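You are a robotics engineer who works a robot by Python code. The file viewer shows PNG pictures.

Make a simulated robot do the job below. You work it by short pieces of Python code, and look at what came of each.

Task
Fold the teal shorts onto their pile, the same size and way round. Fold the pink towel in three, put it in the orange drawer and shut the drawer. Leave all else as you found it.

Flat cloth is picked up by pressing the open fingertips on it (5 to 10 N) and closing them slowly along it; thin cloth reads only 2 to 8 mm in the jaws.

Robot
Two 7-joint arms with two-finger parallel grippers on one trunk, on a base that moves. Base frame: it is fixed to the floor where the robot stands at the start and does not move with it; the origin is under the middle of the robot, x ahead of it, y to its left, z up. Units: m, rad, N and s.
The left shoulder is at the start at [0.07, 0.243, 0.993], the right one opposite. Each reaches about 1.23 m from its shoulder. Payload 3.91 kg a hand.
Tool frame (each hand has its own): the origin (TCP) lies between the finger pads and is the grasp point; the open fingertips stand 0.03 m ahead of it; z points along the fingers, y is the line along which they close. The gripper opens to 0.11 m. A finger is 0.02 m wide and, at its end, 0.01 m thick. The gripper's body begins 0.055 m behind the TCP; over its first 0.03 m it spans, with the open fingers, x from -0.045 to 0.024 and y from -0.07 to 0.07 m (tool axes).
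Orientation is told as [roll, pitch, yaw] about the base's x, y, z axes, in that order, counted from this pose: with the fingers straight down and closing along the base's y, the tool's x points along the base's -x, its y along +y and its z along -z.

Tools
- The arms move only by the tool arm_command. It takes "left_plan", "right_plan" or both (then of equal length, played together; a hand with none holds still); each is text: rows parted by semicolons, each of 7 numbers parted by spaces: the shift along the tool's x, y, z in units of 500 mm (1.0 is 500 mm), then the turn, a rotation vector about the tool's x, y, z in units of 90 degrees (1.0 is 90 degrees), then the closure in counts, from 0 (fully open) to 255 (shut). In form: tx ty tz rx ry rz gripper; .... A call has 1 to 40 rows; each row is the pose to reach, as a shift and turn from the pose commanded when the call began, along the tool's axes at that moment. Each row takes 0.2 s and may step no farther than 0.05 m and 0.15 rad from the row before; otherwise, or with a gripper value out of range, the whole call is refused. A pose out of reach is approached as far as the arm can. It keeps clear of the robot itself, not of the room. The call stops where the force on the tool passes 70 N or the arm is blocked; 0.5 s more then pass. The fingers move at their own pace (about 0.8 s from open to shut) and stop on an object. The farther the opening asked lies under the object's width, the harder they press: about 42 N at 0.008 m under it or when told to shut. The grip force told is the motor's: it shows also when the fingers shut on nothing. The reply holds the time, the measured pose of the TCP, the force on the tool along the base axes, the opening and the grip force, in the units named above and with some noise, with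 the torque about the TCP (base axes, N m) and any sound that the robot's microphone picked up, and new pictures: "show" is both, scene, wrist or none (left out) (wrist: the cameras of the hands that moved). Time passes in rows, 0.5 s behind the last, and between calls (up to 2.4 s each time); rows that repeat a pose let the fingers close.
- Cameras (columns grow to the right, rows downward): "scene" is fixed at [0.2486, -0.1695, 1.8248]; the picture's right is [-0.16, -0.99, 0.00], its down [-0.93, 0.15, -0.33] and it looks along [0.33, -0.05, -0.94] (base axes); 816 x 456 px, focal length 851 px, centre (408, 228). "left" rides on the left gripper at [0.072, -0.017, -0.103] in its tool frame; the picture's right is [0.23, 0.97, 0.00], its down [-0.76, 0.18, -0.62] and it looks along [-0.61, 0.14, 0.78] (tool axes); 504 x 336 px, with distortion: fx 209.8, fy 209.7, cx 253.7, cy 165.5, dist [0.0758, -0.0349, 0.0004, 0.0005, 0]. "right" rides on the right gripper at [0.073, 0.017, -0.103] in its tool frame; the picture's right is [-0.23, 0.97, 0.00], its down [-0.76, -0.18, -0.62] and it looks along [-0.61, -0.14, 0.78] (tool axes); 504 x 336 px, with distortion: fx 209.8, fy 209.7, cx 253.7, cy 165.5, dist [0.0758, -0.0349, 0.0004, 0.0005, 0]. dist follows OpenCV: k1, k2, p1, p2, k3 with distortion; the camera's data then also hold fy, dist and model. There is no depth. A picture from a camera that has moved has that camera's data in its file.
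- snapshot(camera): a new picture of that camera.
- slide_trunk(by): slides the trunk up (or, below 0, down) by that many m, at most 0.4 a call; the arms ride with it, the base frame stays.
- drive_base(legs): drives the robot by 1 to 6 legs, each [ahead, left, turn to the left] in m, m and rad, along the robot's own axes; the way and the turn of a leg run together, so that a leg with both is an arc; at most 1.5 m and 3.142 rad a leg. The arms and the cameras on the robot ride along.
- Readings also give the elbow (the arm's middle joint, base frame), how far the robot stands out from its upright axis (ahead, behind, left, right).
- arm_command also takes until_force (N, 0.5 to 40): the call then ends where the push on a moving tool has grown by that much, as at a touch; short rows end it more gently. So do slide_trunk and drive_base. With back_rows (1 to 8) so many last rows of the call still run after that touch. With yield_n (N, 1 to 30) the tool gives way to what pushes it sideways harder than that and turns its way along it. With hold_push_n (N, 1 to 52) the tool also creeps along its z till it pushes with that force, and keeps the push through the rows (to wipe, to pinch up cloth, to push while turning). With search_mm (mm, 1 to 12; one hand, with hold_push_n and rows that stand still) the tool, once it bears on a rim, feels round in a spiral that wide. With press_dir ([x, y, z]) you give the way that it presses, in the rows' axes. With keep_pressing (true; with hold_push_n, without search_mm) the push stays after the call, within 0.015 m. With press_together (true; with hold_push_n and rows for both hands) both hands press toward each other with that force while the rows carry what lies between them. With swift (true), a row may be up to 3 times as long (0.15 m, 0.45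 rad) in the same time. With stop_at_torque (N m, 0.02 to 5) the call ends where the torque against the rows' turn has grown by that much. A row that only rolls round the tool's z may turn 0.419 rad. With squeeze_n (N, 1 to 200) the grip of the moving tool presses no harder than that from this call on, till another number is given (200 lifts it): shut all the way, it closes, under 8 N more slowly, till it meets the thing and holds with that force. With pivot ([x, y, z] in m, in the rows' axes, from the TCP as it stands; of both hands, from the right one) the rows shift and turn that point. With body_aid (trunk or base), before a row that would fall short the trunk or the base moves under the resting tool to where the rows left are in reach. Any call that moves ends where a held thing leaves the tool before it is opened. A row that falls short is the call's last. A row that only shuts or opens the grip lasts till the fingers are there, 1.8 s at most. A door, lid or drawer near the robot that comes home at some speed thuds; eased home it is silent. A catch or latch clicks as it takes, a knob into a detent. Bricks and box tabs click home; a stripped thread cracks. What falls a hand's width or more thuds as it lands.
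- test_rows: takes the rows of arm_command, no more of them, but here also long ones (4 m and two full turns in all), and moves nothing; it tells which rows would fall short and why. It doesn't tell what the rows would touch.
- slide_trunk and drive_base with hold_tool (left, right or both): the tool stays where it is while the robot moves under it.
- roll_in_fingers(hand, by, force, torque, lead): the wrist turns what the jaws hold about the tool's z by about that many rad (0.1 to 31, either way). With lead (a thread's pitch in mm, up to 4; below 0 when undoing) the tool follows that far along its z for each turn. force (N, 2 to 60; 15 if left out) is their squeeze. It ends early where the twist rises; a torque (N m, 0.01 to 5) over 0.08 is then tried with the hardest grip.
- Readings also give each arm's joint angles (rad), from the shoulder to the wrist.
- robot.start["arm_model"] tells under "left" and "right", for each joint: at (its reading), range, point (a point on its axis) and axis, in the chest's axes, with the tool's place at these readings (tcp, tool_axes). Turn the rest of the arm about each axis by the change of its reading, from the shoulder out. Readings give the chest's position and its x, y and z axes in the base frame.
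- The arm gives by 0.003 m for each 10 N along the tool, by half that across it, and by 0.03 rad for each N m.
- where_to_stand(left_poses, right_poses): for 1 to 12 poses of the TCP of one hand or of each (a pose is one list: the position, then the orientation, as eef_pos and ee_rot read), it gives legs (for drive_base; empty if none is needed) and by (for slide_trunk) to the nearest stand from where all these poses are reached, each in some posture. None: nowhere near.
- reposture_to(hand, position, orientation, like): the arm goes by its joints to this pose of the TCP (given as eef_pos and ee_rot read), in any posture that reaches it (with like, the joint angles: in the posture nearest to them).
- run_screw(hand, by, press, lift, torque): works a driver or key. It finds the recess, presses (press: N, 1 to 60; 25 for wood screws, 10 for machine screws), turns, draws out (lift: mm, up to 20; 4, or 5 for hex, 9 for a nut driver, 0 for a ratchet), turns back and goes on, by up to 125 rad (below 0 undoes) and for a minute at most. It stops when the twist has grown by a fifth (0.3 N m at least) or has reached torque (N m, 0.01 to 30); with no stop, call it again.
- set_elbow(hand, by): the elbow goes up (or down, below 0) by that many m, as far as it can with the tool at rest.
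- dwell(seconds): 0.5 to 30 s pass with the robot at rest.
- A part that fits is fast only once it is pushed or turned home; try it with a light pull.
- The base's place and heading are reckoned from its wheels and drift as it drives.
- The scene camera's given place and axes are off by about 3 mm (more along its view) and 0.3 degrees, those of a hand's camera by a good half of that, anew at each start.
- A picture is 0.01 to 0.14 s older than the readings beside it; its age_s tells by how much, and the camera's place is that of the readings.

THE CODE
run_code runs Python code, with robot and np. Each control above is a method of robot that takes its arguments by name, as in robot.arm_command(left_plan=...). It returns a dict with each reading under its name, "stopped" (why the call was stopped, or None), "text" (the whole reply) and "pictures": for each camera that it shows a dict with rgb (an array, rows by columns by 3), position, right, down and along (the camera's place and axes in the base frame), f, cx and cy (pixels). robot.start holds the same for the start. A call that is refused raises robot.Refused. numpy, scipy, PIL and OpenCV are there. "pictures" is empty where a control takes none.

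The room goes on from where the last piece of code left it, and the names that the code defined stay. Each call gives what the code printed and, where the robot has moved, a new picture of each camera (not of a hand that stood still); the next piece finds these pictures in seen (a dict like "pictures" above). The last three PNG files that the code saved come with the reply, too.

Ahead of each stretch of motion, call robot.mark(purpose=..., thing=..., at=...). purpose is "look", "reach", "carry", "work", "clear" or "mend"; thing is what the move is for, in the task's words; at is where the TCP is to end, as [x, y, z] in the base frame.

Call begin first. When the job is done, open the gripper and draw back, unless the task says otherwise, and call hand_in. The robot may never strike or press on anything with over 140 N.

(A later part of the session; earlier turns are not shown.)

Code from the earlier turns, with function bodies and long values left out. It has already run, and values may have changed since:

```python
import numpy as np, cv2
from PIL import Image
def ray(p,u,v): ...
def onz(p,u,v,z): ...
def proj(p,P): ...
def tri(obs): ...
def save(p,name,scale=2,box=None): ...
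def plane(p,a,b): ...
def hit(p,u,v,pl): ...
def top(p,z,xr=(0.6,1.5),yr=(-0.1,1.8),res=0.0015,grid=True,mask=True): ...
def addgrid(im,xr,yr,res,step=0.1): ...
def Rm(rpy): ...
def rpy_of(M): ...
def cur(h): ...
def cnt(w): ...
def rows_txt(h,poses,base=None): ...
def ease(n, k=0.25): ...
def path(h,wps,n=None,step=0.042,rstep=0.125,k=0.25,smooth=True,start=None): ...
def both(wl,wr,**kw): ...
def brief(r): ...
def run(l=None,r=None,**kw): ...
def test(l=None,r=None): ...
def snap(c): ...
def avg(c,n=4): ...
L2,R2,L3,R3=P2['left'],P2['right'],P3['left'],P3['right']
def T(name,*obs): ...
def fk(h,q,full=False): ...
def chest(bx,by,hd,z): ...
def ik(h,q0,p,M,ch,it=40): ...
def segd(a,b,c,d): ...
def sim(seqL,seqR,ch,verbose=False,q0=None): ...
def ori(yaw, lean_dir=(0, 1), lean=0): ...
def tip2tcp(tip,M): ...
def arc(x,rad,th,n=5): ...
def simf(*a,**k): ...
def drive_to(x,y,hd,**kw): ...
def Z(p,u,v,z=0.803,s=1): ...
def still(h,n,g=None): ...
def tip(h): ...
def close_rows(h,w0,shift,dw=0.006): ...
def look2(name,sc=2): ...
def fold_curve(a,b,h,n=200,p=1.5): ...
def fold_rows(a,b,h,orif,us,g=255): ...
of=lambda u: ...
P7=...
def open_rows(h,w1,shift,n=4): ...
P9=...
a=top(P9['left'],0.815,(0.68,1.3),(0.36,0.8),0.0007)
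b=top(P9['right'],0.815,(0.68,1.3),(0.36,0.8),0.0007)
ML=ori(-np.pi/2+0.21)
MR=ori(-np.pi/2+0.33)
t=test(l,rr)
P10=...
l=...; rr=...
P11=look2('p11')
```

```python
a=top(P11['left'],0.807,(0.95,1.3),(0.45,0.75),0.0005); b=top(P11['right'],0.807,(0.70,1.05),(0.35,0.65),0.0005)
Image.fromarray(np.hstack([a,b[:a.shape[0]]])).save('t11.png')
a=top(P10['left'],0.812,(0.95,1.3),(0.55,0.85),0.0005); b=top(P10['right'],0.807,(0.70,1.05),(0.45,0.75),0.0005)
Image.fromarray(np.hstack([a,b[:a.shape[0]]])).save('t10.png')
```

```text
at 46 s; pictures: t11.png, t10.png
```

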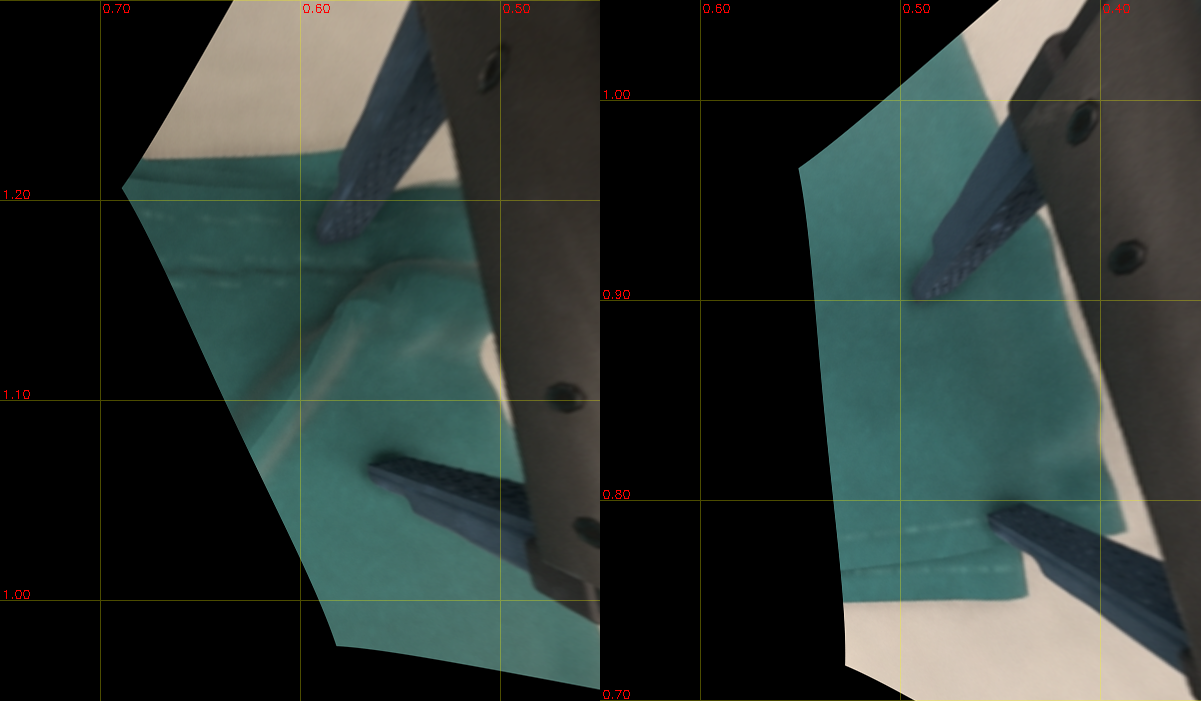

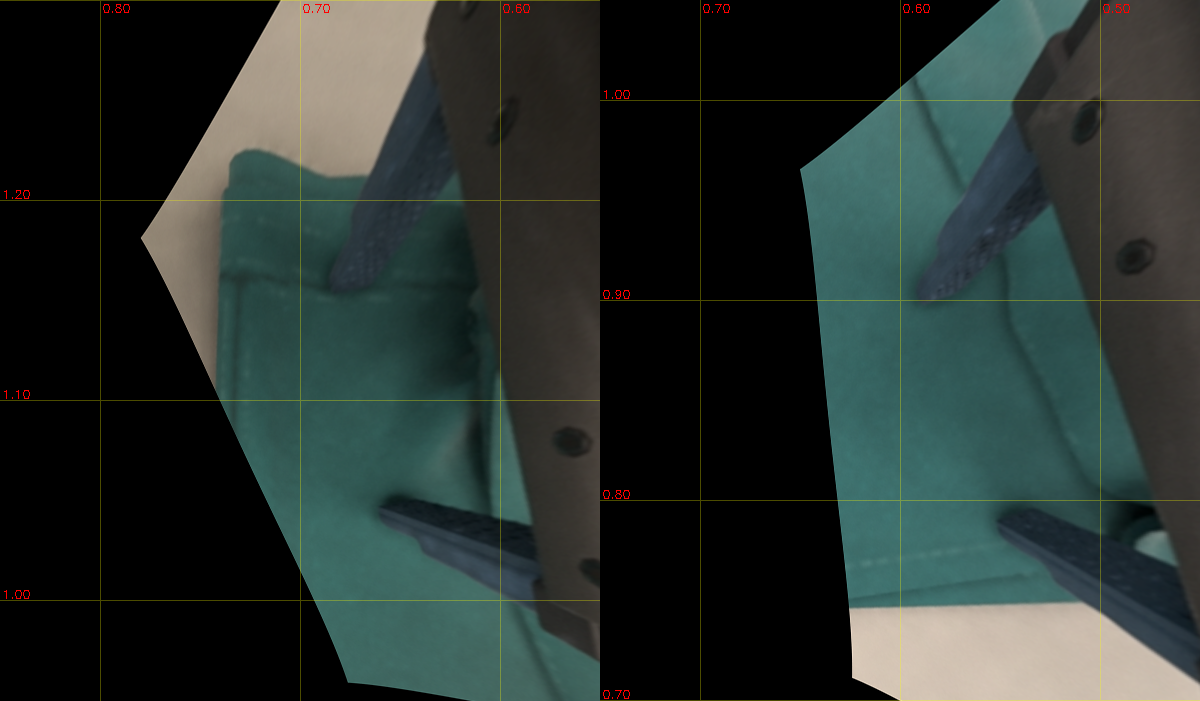

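```python
M3=ori(-np.pi/2,(0,1),-0.2)
l,rr=both([(tip2tcp((1.118,0.575,0.85),ML),ML,0),(tip2tcp((0.97,0.73,0.98),M3),M3,cnt(0.09))],
          [(tip2tcp((0.853,0.463,0.85),MR),MR,0),(tip2tcp((0.94,0.48,0.96),M3),M3,cnt(0.09))])
t=test(l,rr)
if 'every row is in reach' in t['text']:
    robot.mark(purpose="reach", thing="teal shorts", at=[float(x) for x in l[-1][0]])
    res=run(l,rr); P12={c:avg(c) for c in ('left','right')}
    a=top(P12['left'],0.808,(0.68,1.3),(0.34,0.84),0.0007); b=top(P12['right'],0.808,(0.68,1.3),(0.34,0.84),0.0007)
    Image.fromarray(np.hstack([a,b])).save('t12.png'); save(P12['left'],'l12.png',3)
```

```text
every row is in reach
t 49.0 stopped None
  left [0.9693, 0.7237, 1.0093] [0.009, 0.195, -1.567] F [-0.3, 0.4, -0.3] T [-0.04, -0.04, -0.01] w 0.0897 gf 0.1 elb [0.986, 1.191, 1.234]
  right [0.9408, 0.4753, 0.9899] [-0.002, 0.197, -1.571] F [0.4, -0.1, -0.5] T [0.02, 0.04, 0.01] w 0.0918 gf 0.0 elb [0.524, 0.155, 1.239]
  > left joints allow a turn about the tool's z of: [3.142, -2.967]
  > right joints allow a turn about the tool's z of: [3.84, -1.92]
at 49 s; pictures: scene, right, left, t12.png, l12.png
```

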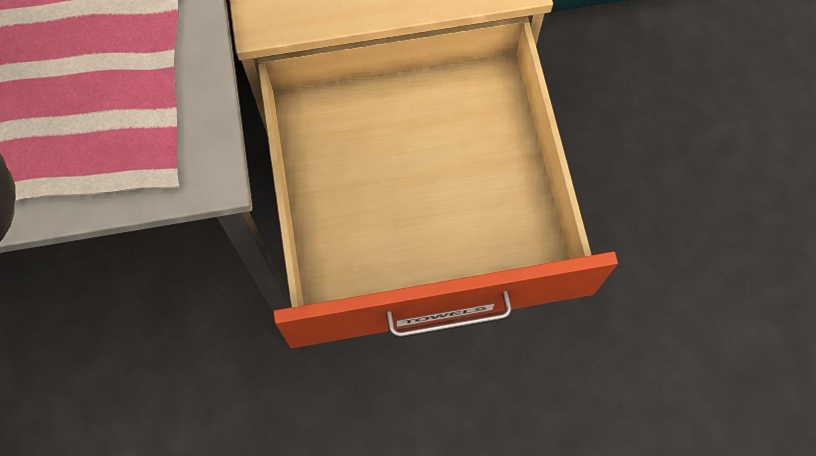

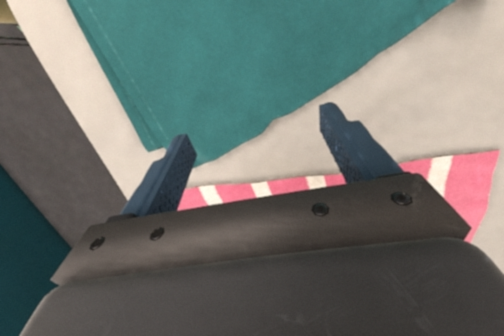

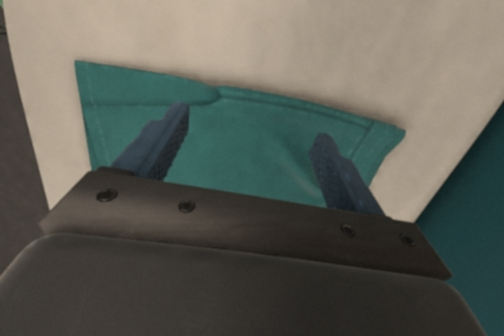

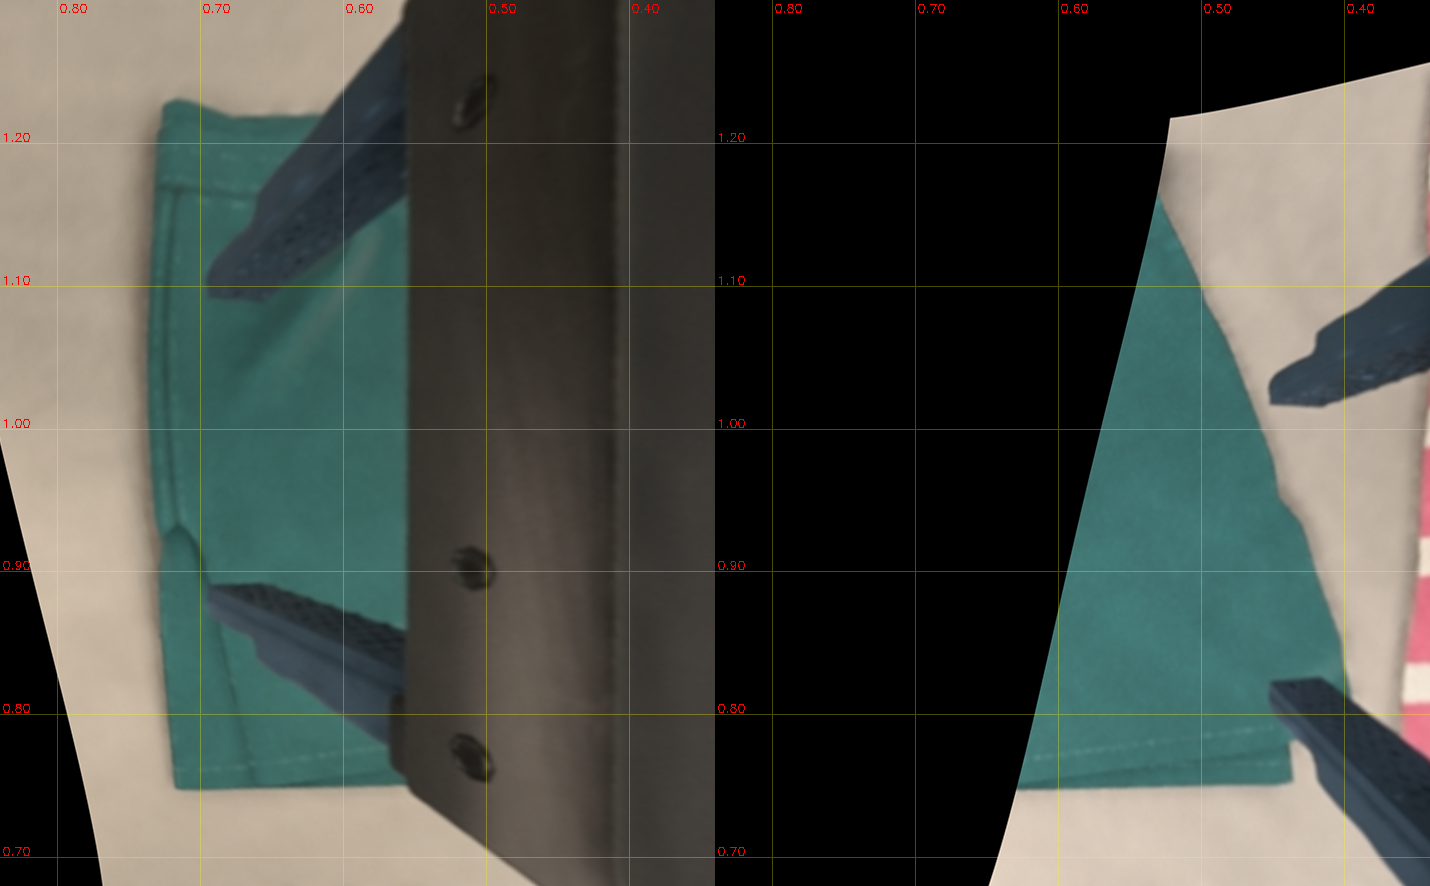

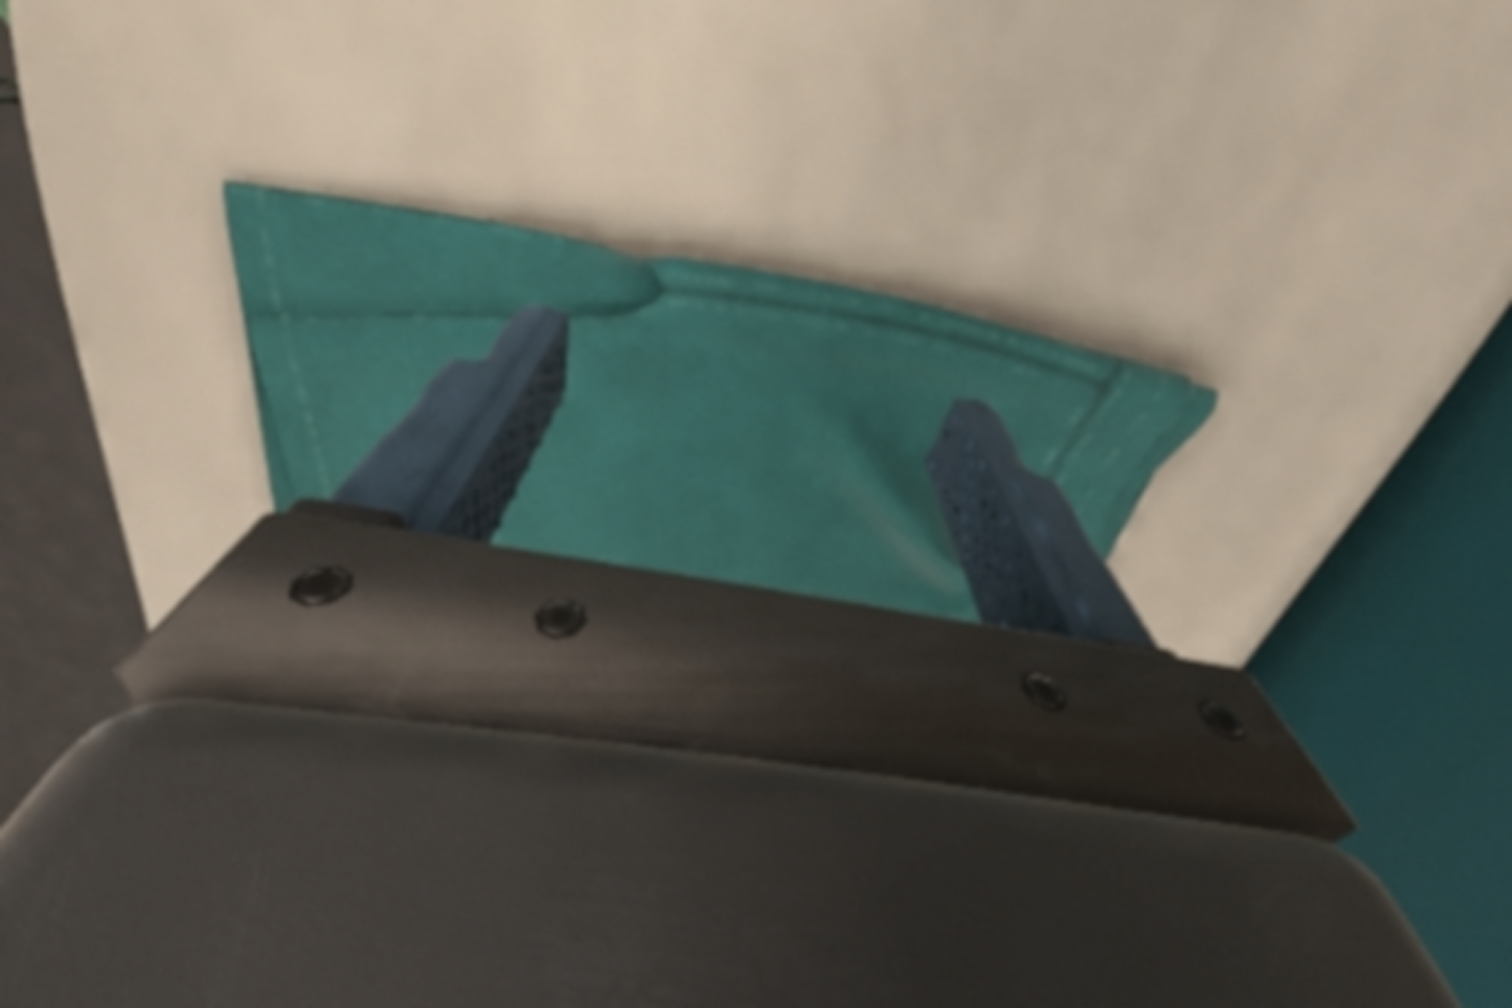

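```python
for z in (0.0,0.6,0.8):
    print(z,[Z(L3,u,v,z,3)[:2].round(2).tolist() for u,v in [(1250,680),(1511,335),(1420,860),(1495,580),(1135,200),(1511,230),(1511,0),(1200,0)]])
    print('  L2',[Z(L2,u,v,z,3)[:2].round(2).tolist() for u,v in [(1457,695),(1511,660),(1511,712),(1350,540)]])
print('table left end',Z(L3,1201,31,0.80,3),Z(L3,945,613,0.80,3))
T('blue corner?',(L2,1457,697),(L3,1205,745))
def drape(lean_end,n=5,yf=1.56):
    Ls=[];Rs=[]
    for f in np.linspace(0,1,n):
        h=0.27*(1-f)+0.012; y=yf-1.17*(h-0.012); M=ori(-np.pi,(0,1),0.2+(lean_end-0.2)*f)
        Ls.append((tip2tcp((1.027,y,0.827+h),M),M)); Rs.append((tip2tcp((0.852,y,0.827+h),M),M))
    M=Ls[-1][1]
    Ls.append((Ls[-1][0]+np.array([0,0.06,0.02]),M)); Rs.append((Rs[-1][0]+np.array([0,0.06,0.02]),M))
    return Ls,Rs
Ls,Rs=drape(1.0)
q0={'left':np.array([1.3,0.9,-1.5,1.8,1.5,-1.3,-1.2]),'right':np.array([1.4,0.5,-1.7,2.0,-1.6,1.4,0.8])}
for hd,bx,by in ((-0.33,0.32,1.55),(-0.33,0.32,1.65),(-0.33,0.32,1.75),(-0.6,0.32,1.7),(-0.6,0.32,1.8),(-0.6,0.32,1.9),(-0.8,0.34,1.9),(-0.8,0.34,2.0)):
    print(hd,bx,by,simf(Ls,Rs,chest(bx,by,hd,1.342),q0=q0))
```

```text
0.0 [[1.7, 3.02], [0.75, 3.02], [2.3, 4.04], [1.28, 3.44], [0.69, 2.14], [0.58, 2.87], [0.26, 2.62], [0.4, 2.09]]
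  L2 [[2.15, 3.64], [1.97, 3.65], [2.2, 3.91], [1.65, 2.79]]
0.6 [[1.27, 2.25], [0.77, 2.25], [1.59, 2.79], [1.05, 2.48], [0.74, 1.79], [0.68, 2.18], [0.51, 2.04], [0.59, 1.77]]
  L2 [[1.54, 2.4], [1.44, 2.41], [1.56, 2.54], [1.27, 1.95]]
0.8 [[1.12, 2.0], [0.77, 2.0], [1.35, 2.37], [0.97, 2.16], [0.75, 1.67], [0.71, 1.94], [0.59, 1.85], [0.65, 1.66]]
  L2 [[1.33, 1.99], [1.26, 1.99], [1.35, 2.09], [1.15, 1.68]]
table left end [0.6597 1.6662 0.8   ] [1.1057 1.6718 0.8   ]
blue corner? [1.3897 2.1848 0.681 ] [[3.5, -10.9], [-1.6, 12.1]]
-0.33 0.32 1.55 (0.026, 0.0, 0.13)
-0.33 0.32 1.65 (0.0, 0.1, 0.15)
-0.33 0.32 1.75 (0.0, 0.16, 0.16)
-0.6 0.32 1.7 (0.018, 0.0, 0.17)
-0.6 0.32 1.8 (0.0, 0.11, 0.17)
-0.6 0.32 1.9 (0.0, 0.17, 0.17)
-0.8 0.34 1.9 (0.0, 0.11, 0.17)
-0.8 0.34 2.0 (0.0, 0.19, 0.17)
at 49 s; pictures: none, as the robot has not moved
```

```python
for z in (0.1,0.2,0.3):
    pts=[Z(P9['right'],u,v,z,3)[:2] for u,v in [(180,90),(240,160),(330,205),(420,217)]]+[Z(P7['right'],u,v,z,3)[:2] for u,v in [(232,265),(290,325),(360,358)]]
    c,s_=np.cos(-0.328),np.sin(-0.328)
    print(z,[(np.array([[c,s_],[-s_,c]])@(p-[0.316,0.894])).round(2).tolist() for p in pts])
M0_=ori(-np.pi/2)
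l,rr=both([(tip2tcp((0.948,0.680,0.87),M0_),M0_,cnt(0.072)),(tip2tcp((0.948,0.680,0.816),M0_),M0_,None)],
          [(tip2tcp((0.948,0.505,0.87),M0_),M0_,cnt(0.072)),(tip2tcp((0.948,0.505,0.816),M0_),M0_,None)],n=8)
t=test(l,rr)
```

```text
0.1 [[-0.29, -0.14], [-0.22, -0.22], [-0.09, -0.27], [0.04, -0.27], [-0.29, -0.15], [-0.2, -0.22], [-0.09, -0.26]]
0.2 [[-0.2, -0.15], [-0.13, -0.22], [-0.02, -0.26], [0.1, -0.26], [-0.19, -0.15], [-0.11, -0.22], [-0.02, -0.25]]
0.3 [[-0.11, -0.16], [-0.05, -0.22], [0.05, -0.26], [0.16, -0.26], [-0.1, -0.16], [-0.02, -0.22], [0.06, -0.25]]
every row is in reach
at 49 s; pictures: scene
```

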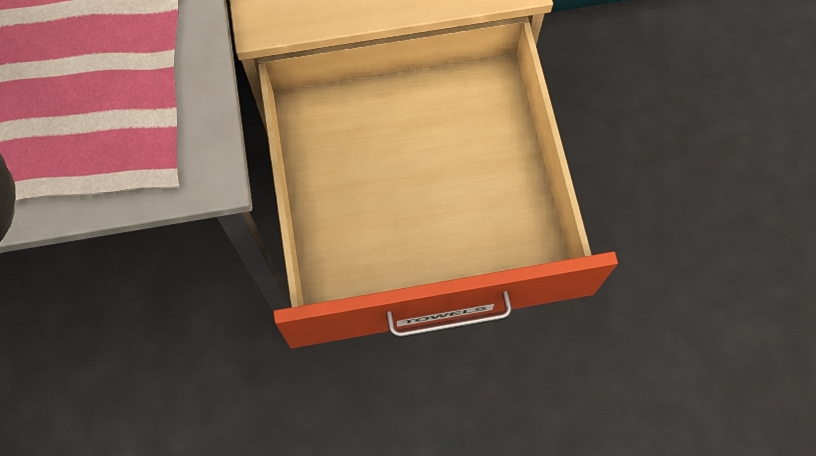

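```python
l,rr=both([(tip2tcp((0.948,0.680,0.87),M0_),M0_,cnt(0.072)),(tip2tcp((0.948,0.680,0.809),M0_),M0_,None)],
          [(tip2tcp((0.948,0.505,0.87),M0_),M0_,cnt(0.072)),(tip2tcp((0.948,0.505,0.809),M0_),M0_,None)],n=8)
robot.mark(purpose="reach", thing="teal shorts", at=[float(x) for x in l[-1][0]])
res=run(l,rr); print(tip('left'),tip('right'))
if res['stopped'] is None:
    res=run(still('left',4),still('right',4),hold_push_n=9); print(tip('left'),tip('right'))
```

```text
t 51.1 stopped None
  left [0.947, 0.6812, 0.8386] [-0.005, 0.009, -1.569] F [0.4, 0.1, 0.5] T [-0.02, 0.06, -0.01] w 0.0729 gf 0.0 elb [0.957, 1.1751, 1.132]
  right [0.9472, 0.5048, 0.8381] [0.0, 0.004, -1.571] F [0.2, -0.3, -0.2] T [0.07, 0.02, 0.0] w 0.0718 gf 0.1 elb [0.573, 0.197, 1.179]
  > left joints allow a turn about the tool's z of: [3.142, -3.491]
  > right joints allow a turn about the tool's z of: [4.538, -2.269]
[0.9468 0.6815 0.8086] [0.9472 0.5049 0.8081]
t 52.0 stopped None
  left [0.9467, 0.6812, 0.8341] [-0.002, 0.007, -1.569] F [0.2, 0.4, 9.4] T [0.02, -0.11, -0.02] w 0.0729 gf 0.1 elb [0.955, 1.174, 1.129]
  right [0.9477, 0.5048, 0.8344] [0.002, 0.004, -1.571] F [-1.0, 0.0, 9.4] T [0.02, 0.16, 0.01] w 0.0718 gf 0.1 elb [0.574, 0.199, 1.177]
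  > left joints allow a turn about the tool's z of: [3.142, -3.491]
  > right joints allow a turn about the tool's z of: [4.538, -2.269]
[0.9466 0.6814 0.8041] [0.9478 0.5049 0.8044]
at 52 s; pictures: scene, right, left
```

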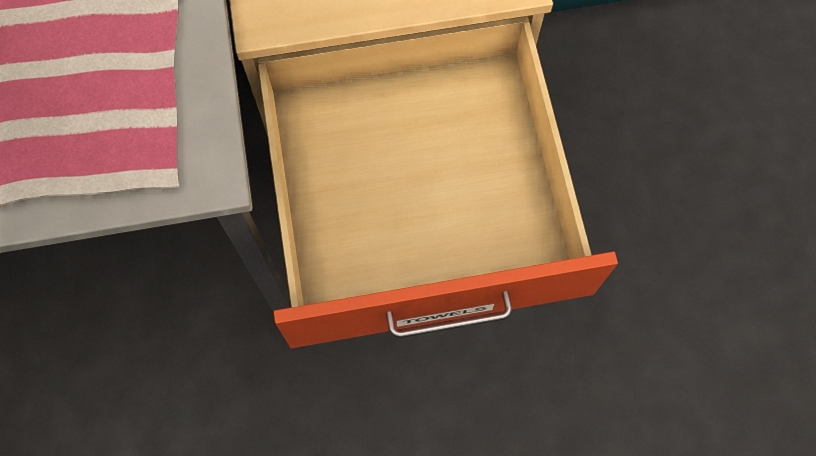

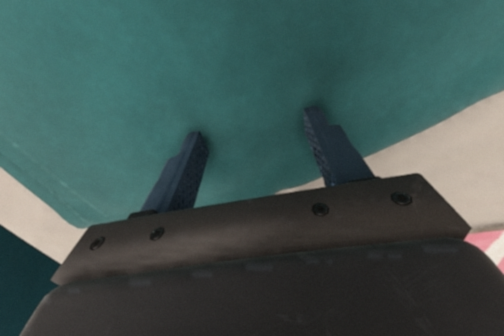

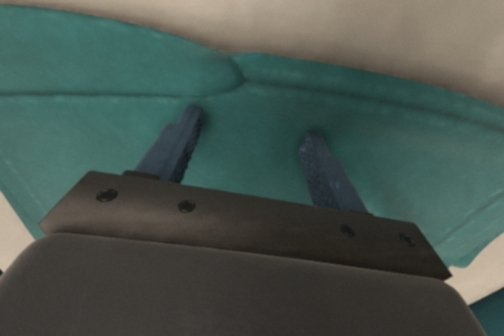

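```python
res=run(close_rows('left',0.072,(0,0,0)),close_rows('right',0.072,(0,0,0)),hold_push_n=9)
print(tip('left'),tip('right')); P13=look2('p13')
```

```text
t 57.3 stopped None
  left [0.9471, 0.6805, 0.8344] [0.0, 0.002, -1.566] F [2.0, -2.6, 7.5] T [-0.02, -0.02, 0.04] w 0.0074 gf 38.0 elb [0.955, 1.175, 1.128]
  right [0.9491, 0.5051, 0.8345] [0.004, 0.004, -1.566] F [0.8, 0.0, 10.6] T [-0.04, -0.02, 0.02] w 0.0092 gf 42.0 elb [0.574, 0.199, 1.177]
  > left joints allow a turn about the tool's z of: [3.142, -3.491]
  > right joints allow a turn about the tool's z of: [4.538, -2.269]
[0.9471 0.6806 0.8044] [0.9492 0.5052 0.8045]
at 57 s; pictures: scene, right, left, p13_l.png, p13_r.png
```

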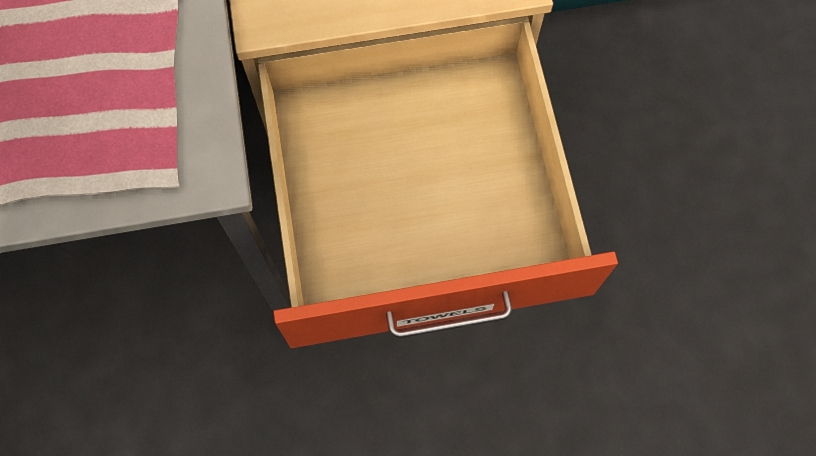

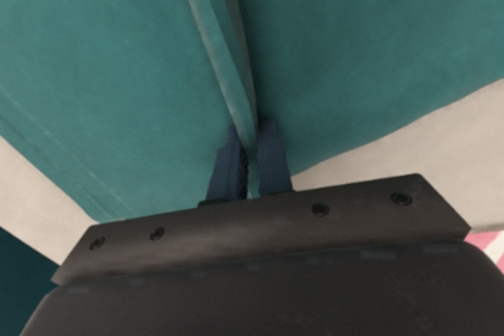

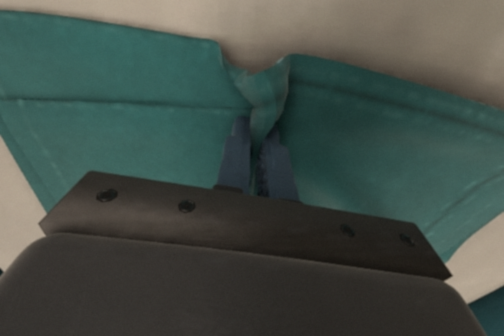

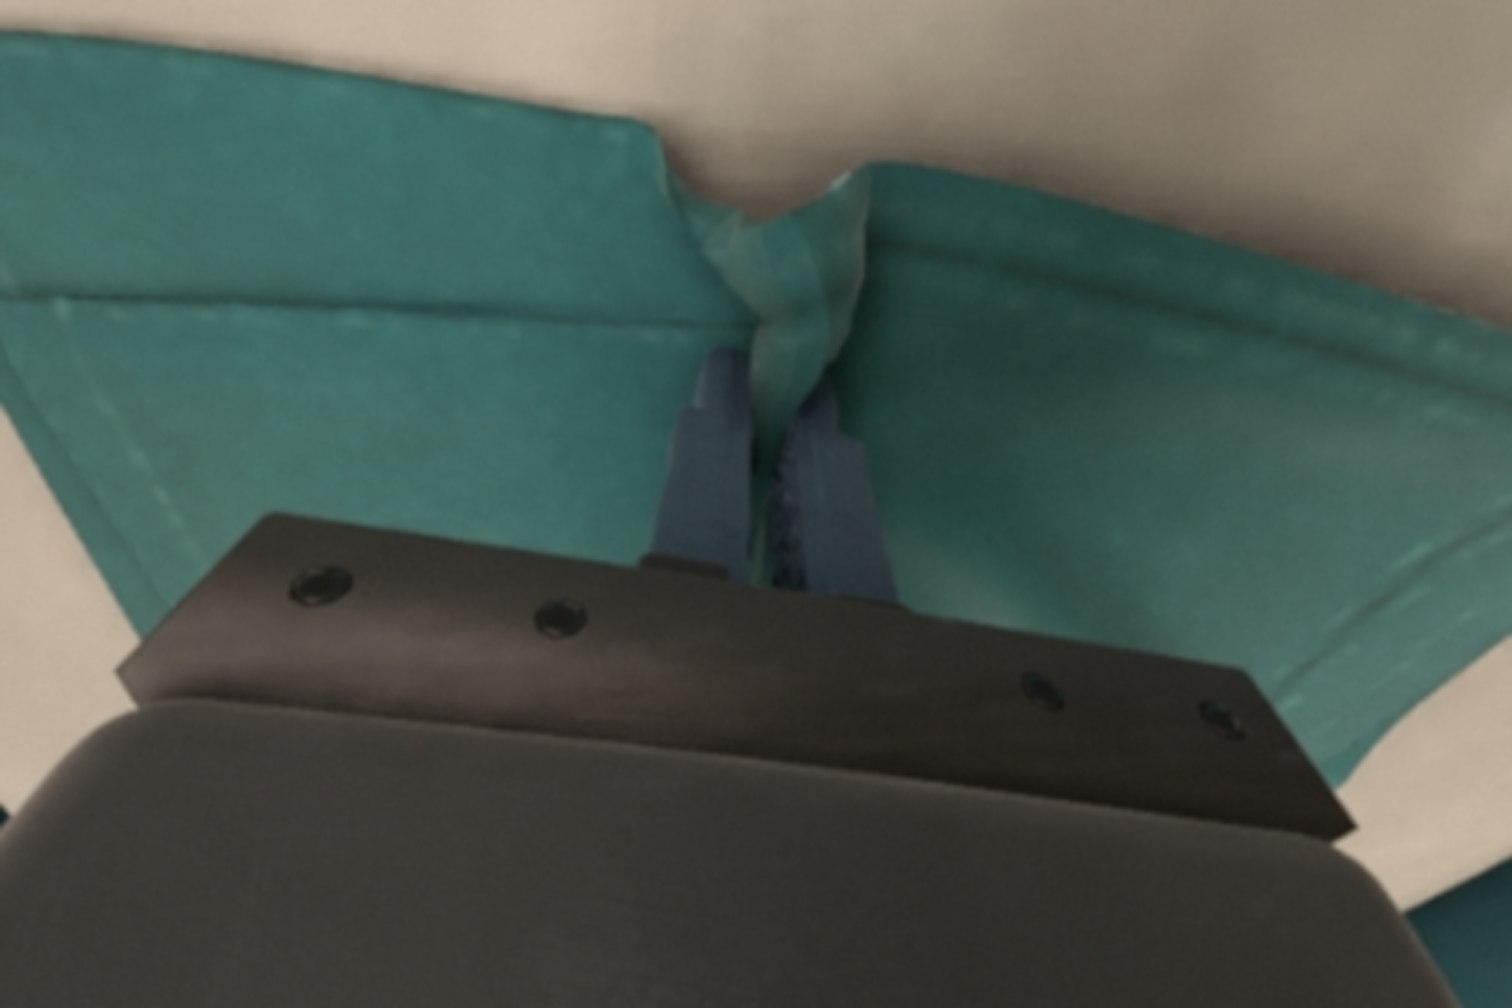

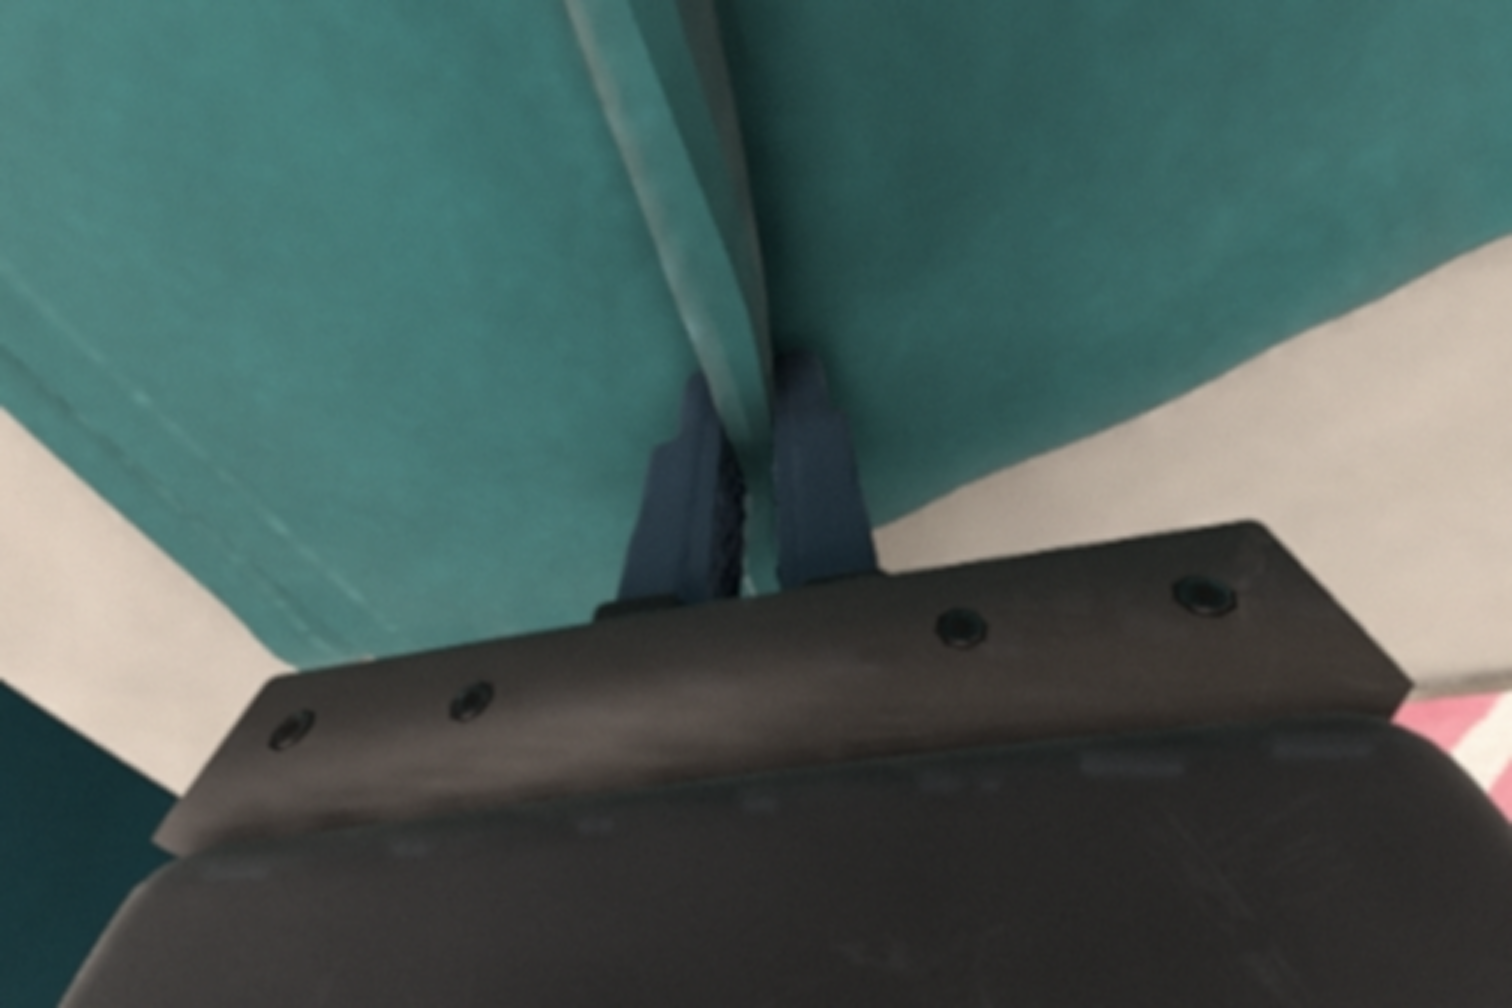

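```python
l,rr=both([(tip2tcp((0.948,0.681,1.11),M0_),M0_,255)],[(tip2tcp((0.948,0.505,1.11),M0_),M0_,255)],n=14)
t=test(l,rr)
if 'every row is in reach' in t['text']:
    robot.mark(purpose="carry", thing="teal shorts", at=[float(x) for x in l[-1][0]])
    res=run(l,rr); P14=look2('p14')
```

```text
every row is in reach
t 60.6 stopped None
  left [0.9501, 0.6807, 1.1351] [-0.005, 0.005, -1.574] F [0.7, -1.2, -1.4] T [-0.04, 0.09, 0.01] w 0.0074 gf 37.7 elb [0.994, 1.179, 1.271]
  right [0.9476, 0.5061, 1.1359] [0.0, -0.002, -1.573] F [0.0, 0.9, -1.3] T [0.05, -0.02, 0.03] w 0.009 gf 41.7 elb [0.572, 0.169, 1.309]
  > left joints allow a turn about the tool's z of: [3.142, -2.793]
  > right joints allow a turn about the tool's z of: [3.665, -2.094]
at 61 s; pictures: scene, right, left, p14_l.png, p14_r.png
```

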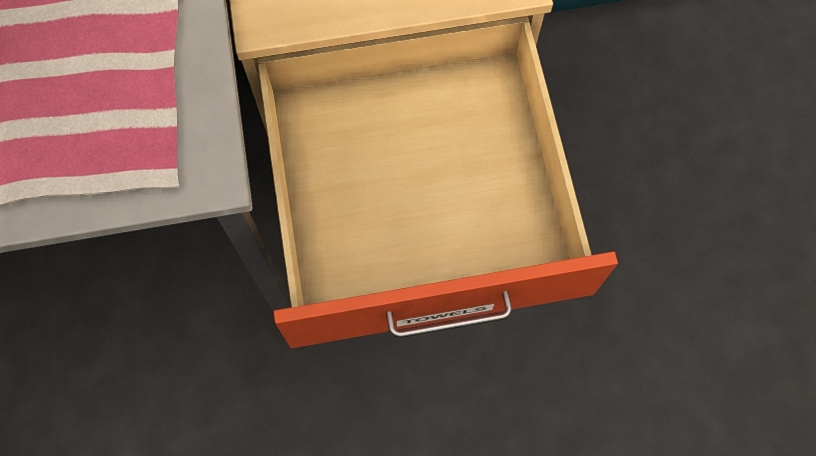

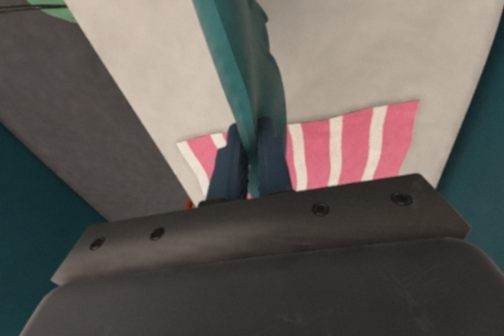

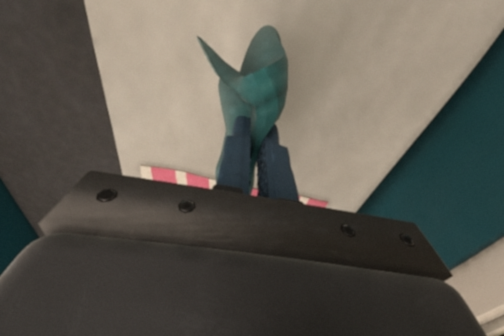

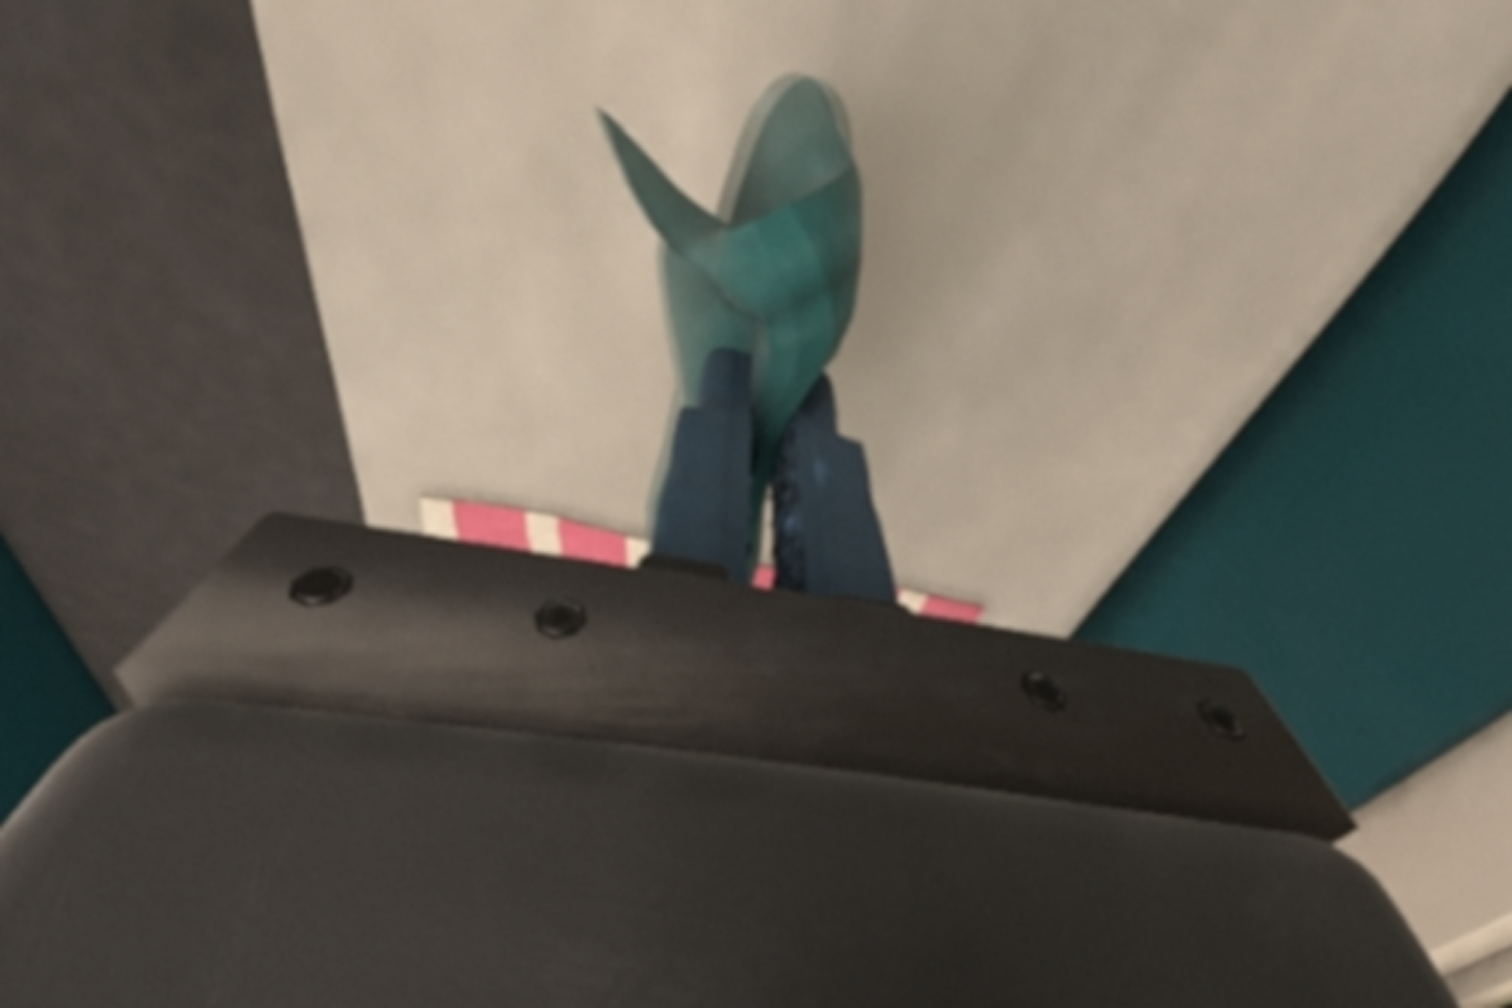

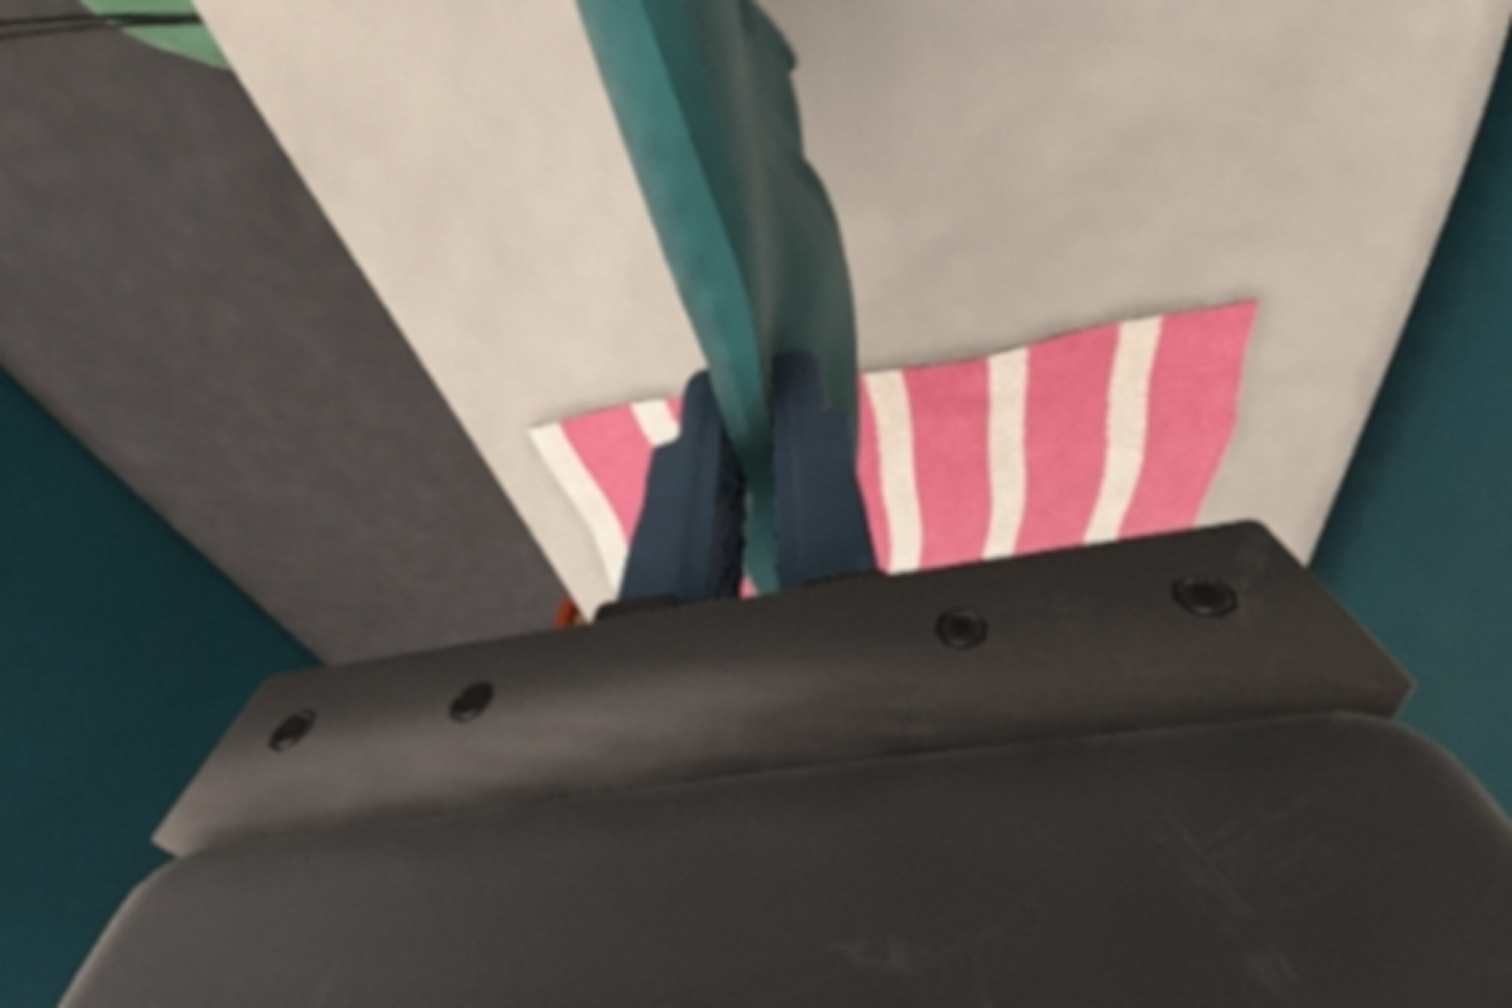

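```python
def form(mid,yaw,half,lean=0,ldir=(0,1)):
    M=ori(yaw,ldir,lean); d=-Rm((0,0,yaw))[:,0]*-1   # tool x direction when upright
    return (tip2tcp(np.array(mid)+half*d,M),M,255),(tip2tcp(np.array(mid)-half*d,M),M,255)
m0=(tip('left')+tip('right'))/2; half=0.0875; m1=np.array([0.94,0.47,1.115])
print(form(m0,-np.pi/2,half)[0][0],cur('left')[0])
l=[];rr=[]
for u in ease(18):
    a,b=form(m0+(m1-m0)*u,-np.pi/2-np.pi/2*u,half); l.append(a); rr.append(b)
t=test(l,rr)
if 'every row is in reach' in t['text']:
    robot.mark(purpose="carry", thing="teal shorts", at=[1.027,1.26,1.145])
    res=run(l,rr)
    print(res['left_joint angles'],res['right_joint angles'],res['stands out'])
    if res['stopped'] is None:
        res=drive_to(0.316,1.685,-0.328)
        P15=look2('p15')
```

```text
[0.9488 0.6809 1.1355] [0.9501 0.6807 1.1351]
every row is in reach
t 68.2 stopped None
  left [1.0266, 0.4704, 1.1465] [0.0, -0.002, -3.142] F [-1.0, 0.2, -1.4] T [-0.04, -0.02, 0.1] w 0.0071 gf 36.7 elb [0.99, 0.978, 1.308]
  right [0.853, 0.4696, 1.1452] [-0.002, -0.005, -3.138] F [1.0, -0.6, -1.4] T [0.09, -0.01, 0.03] w 0.009 gf 42.1 elb [0.484, 0.129, 1.313]
  > left joints allow a turn about the tool's z of: [1.396, -4.712]
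  > right joints allow a turn about the tool's z of: [2.094, -3.84]
[1.497, 0.171, -1.464, 1.445, 1.48, -1.648, -1.546] [1.468, 0.972, -1.449, 2.154, -1.606, 1.634, 0.845] [0.9, 0.27, 0.37, 0.76]
t 72.7 stopped None
  left [1.0259, 1.2701, 1.1452] [-0.002, -0.002, 3.131] F [-1.0, 0.0, -0.7] T [-0.02, -0.06, 0.1] w 0.0071 gf 36.3 elb [0.996, 1.779, 1.307]
  right [0.8527, 1.2717, 1.1442] [-0.004, -0.005, 3.133] F [0.7, -0.4, -1.4] T [0.05, 0.01, 0.03] w 0.009 gf 42.2 elb [0.479, 0.937, 1.313]
[0.3228, 1.7076, -0.342]
at 73 s; pictures: scene, right, left, p15_l.png, p15_r.png
```

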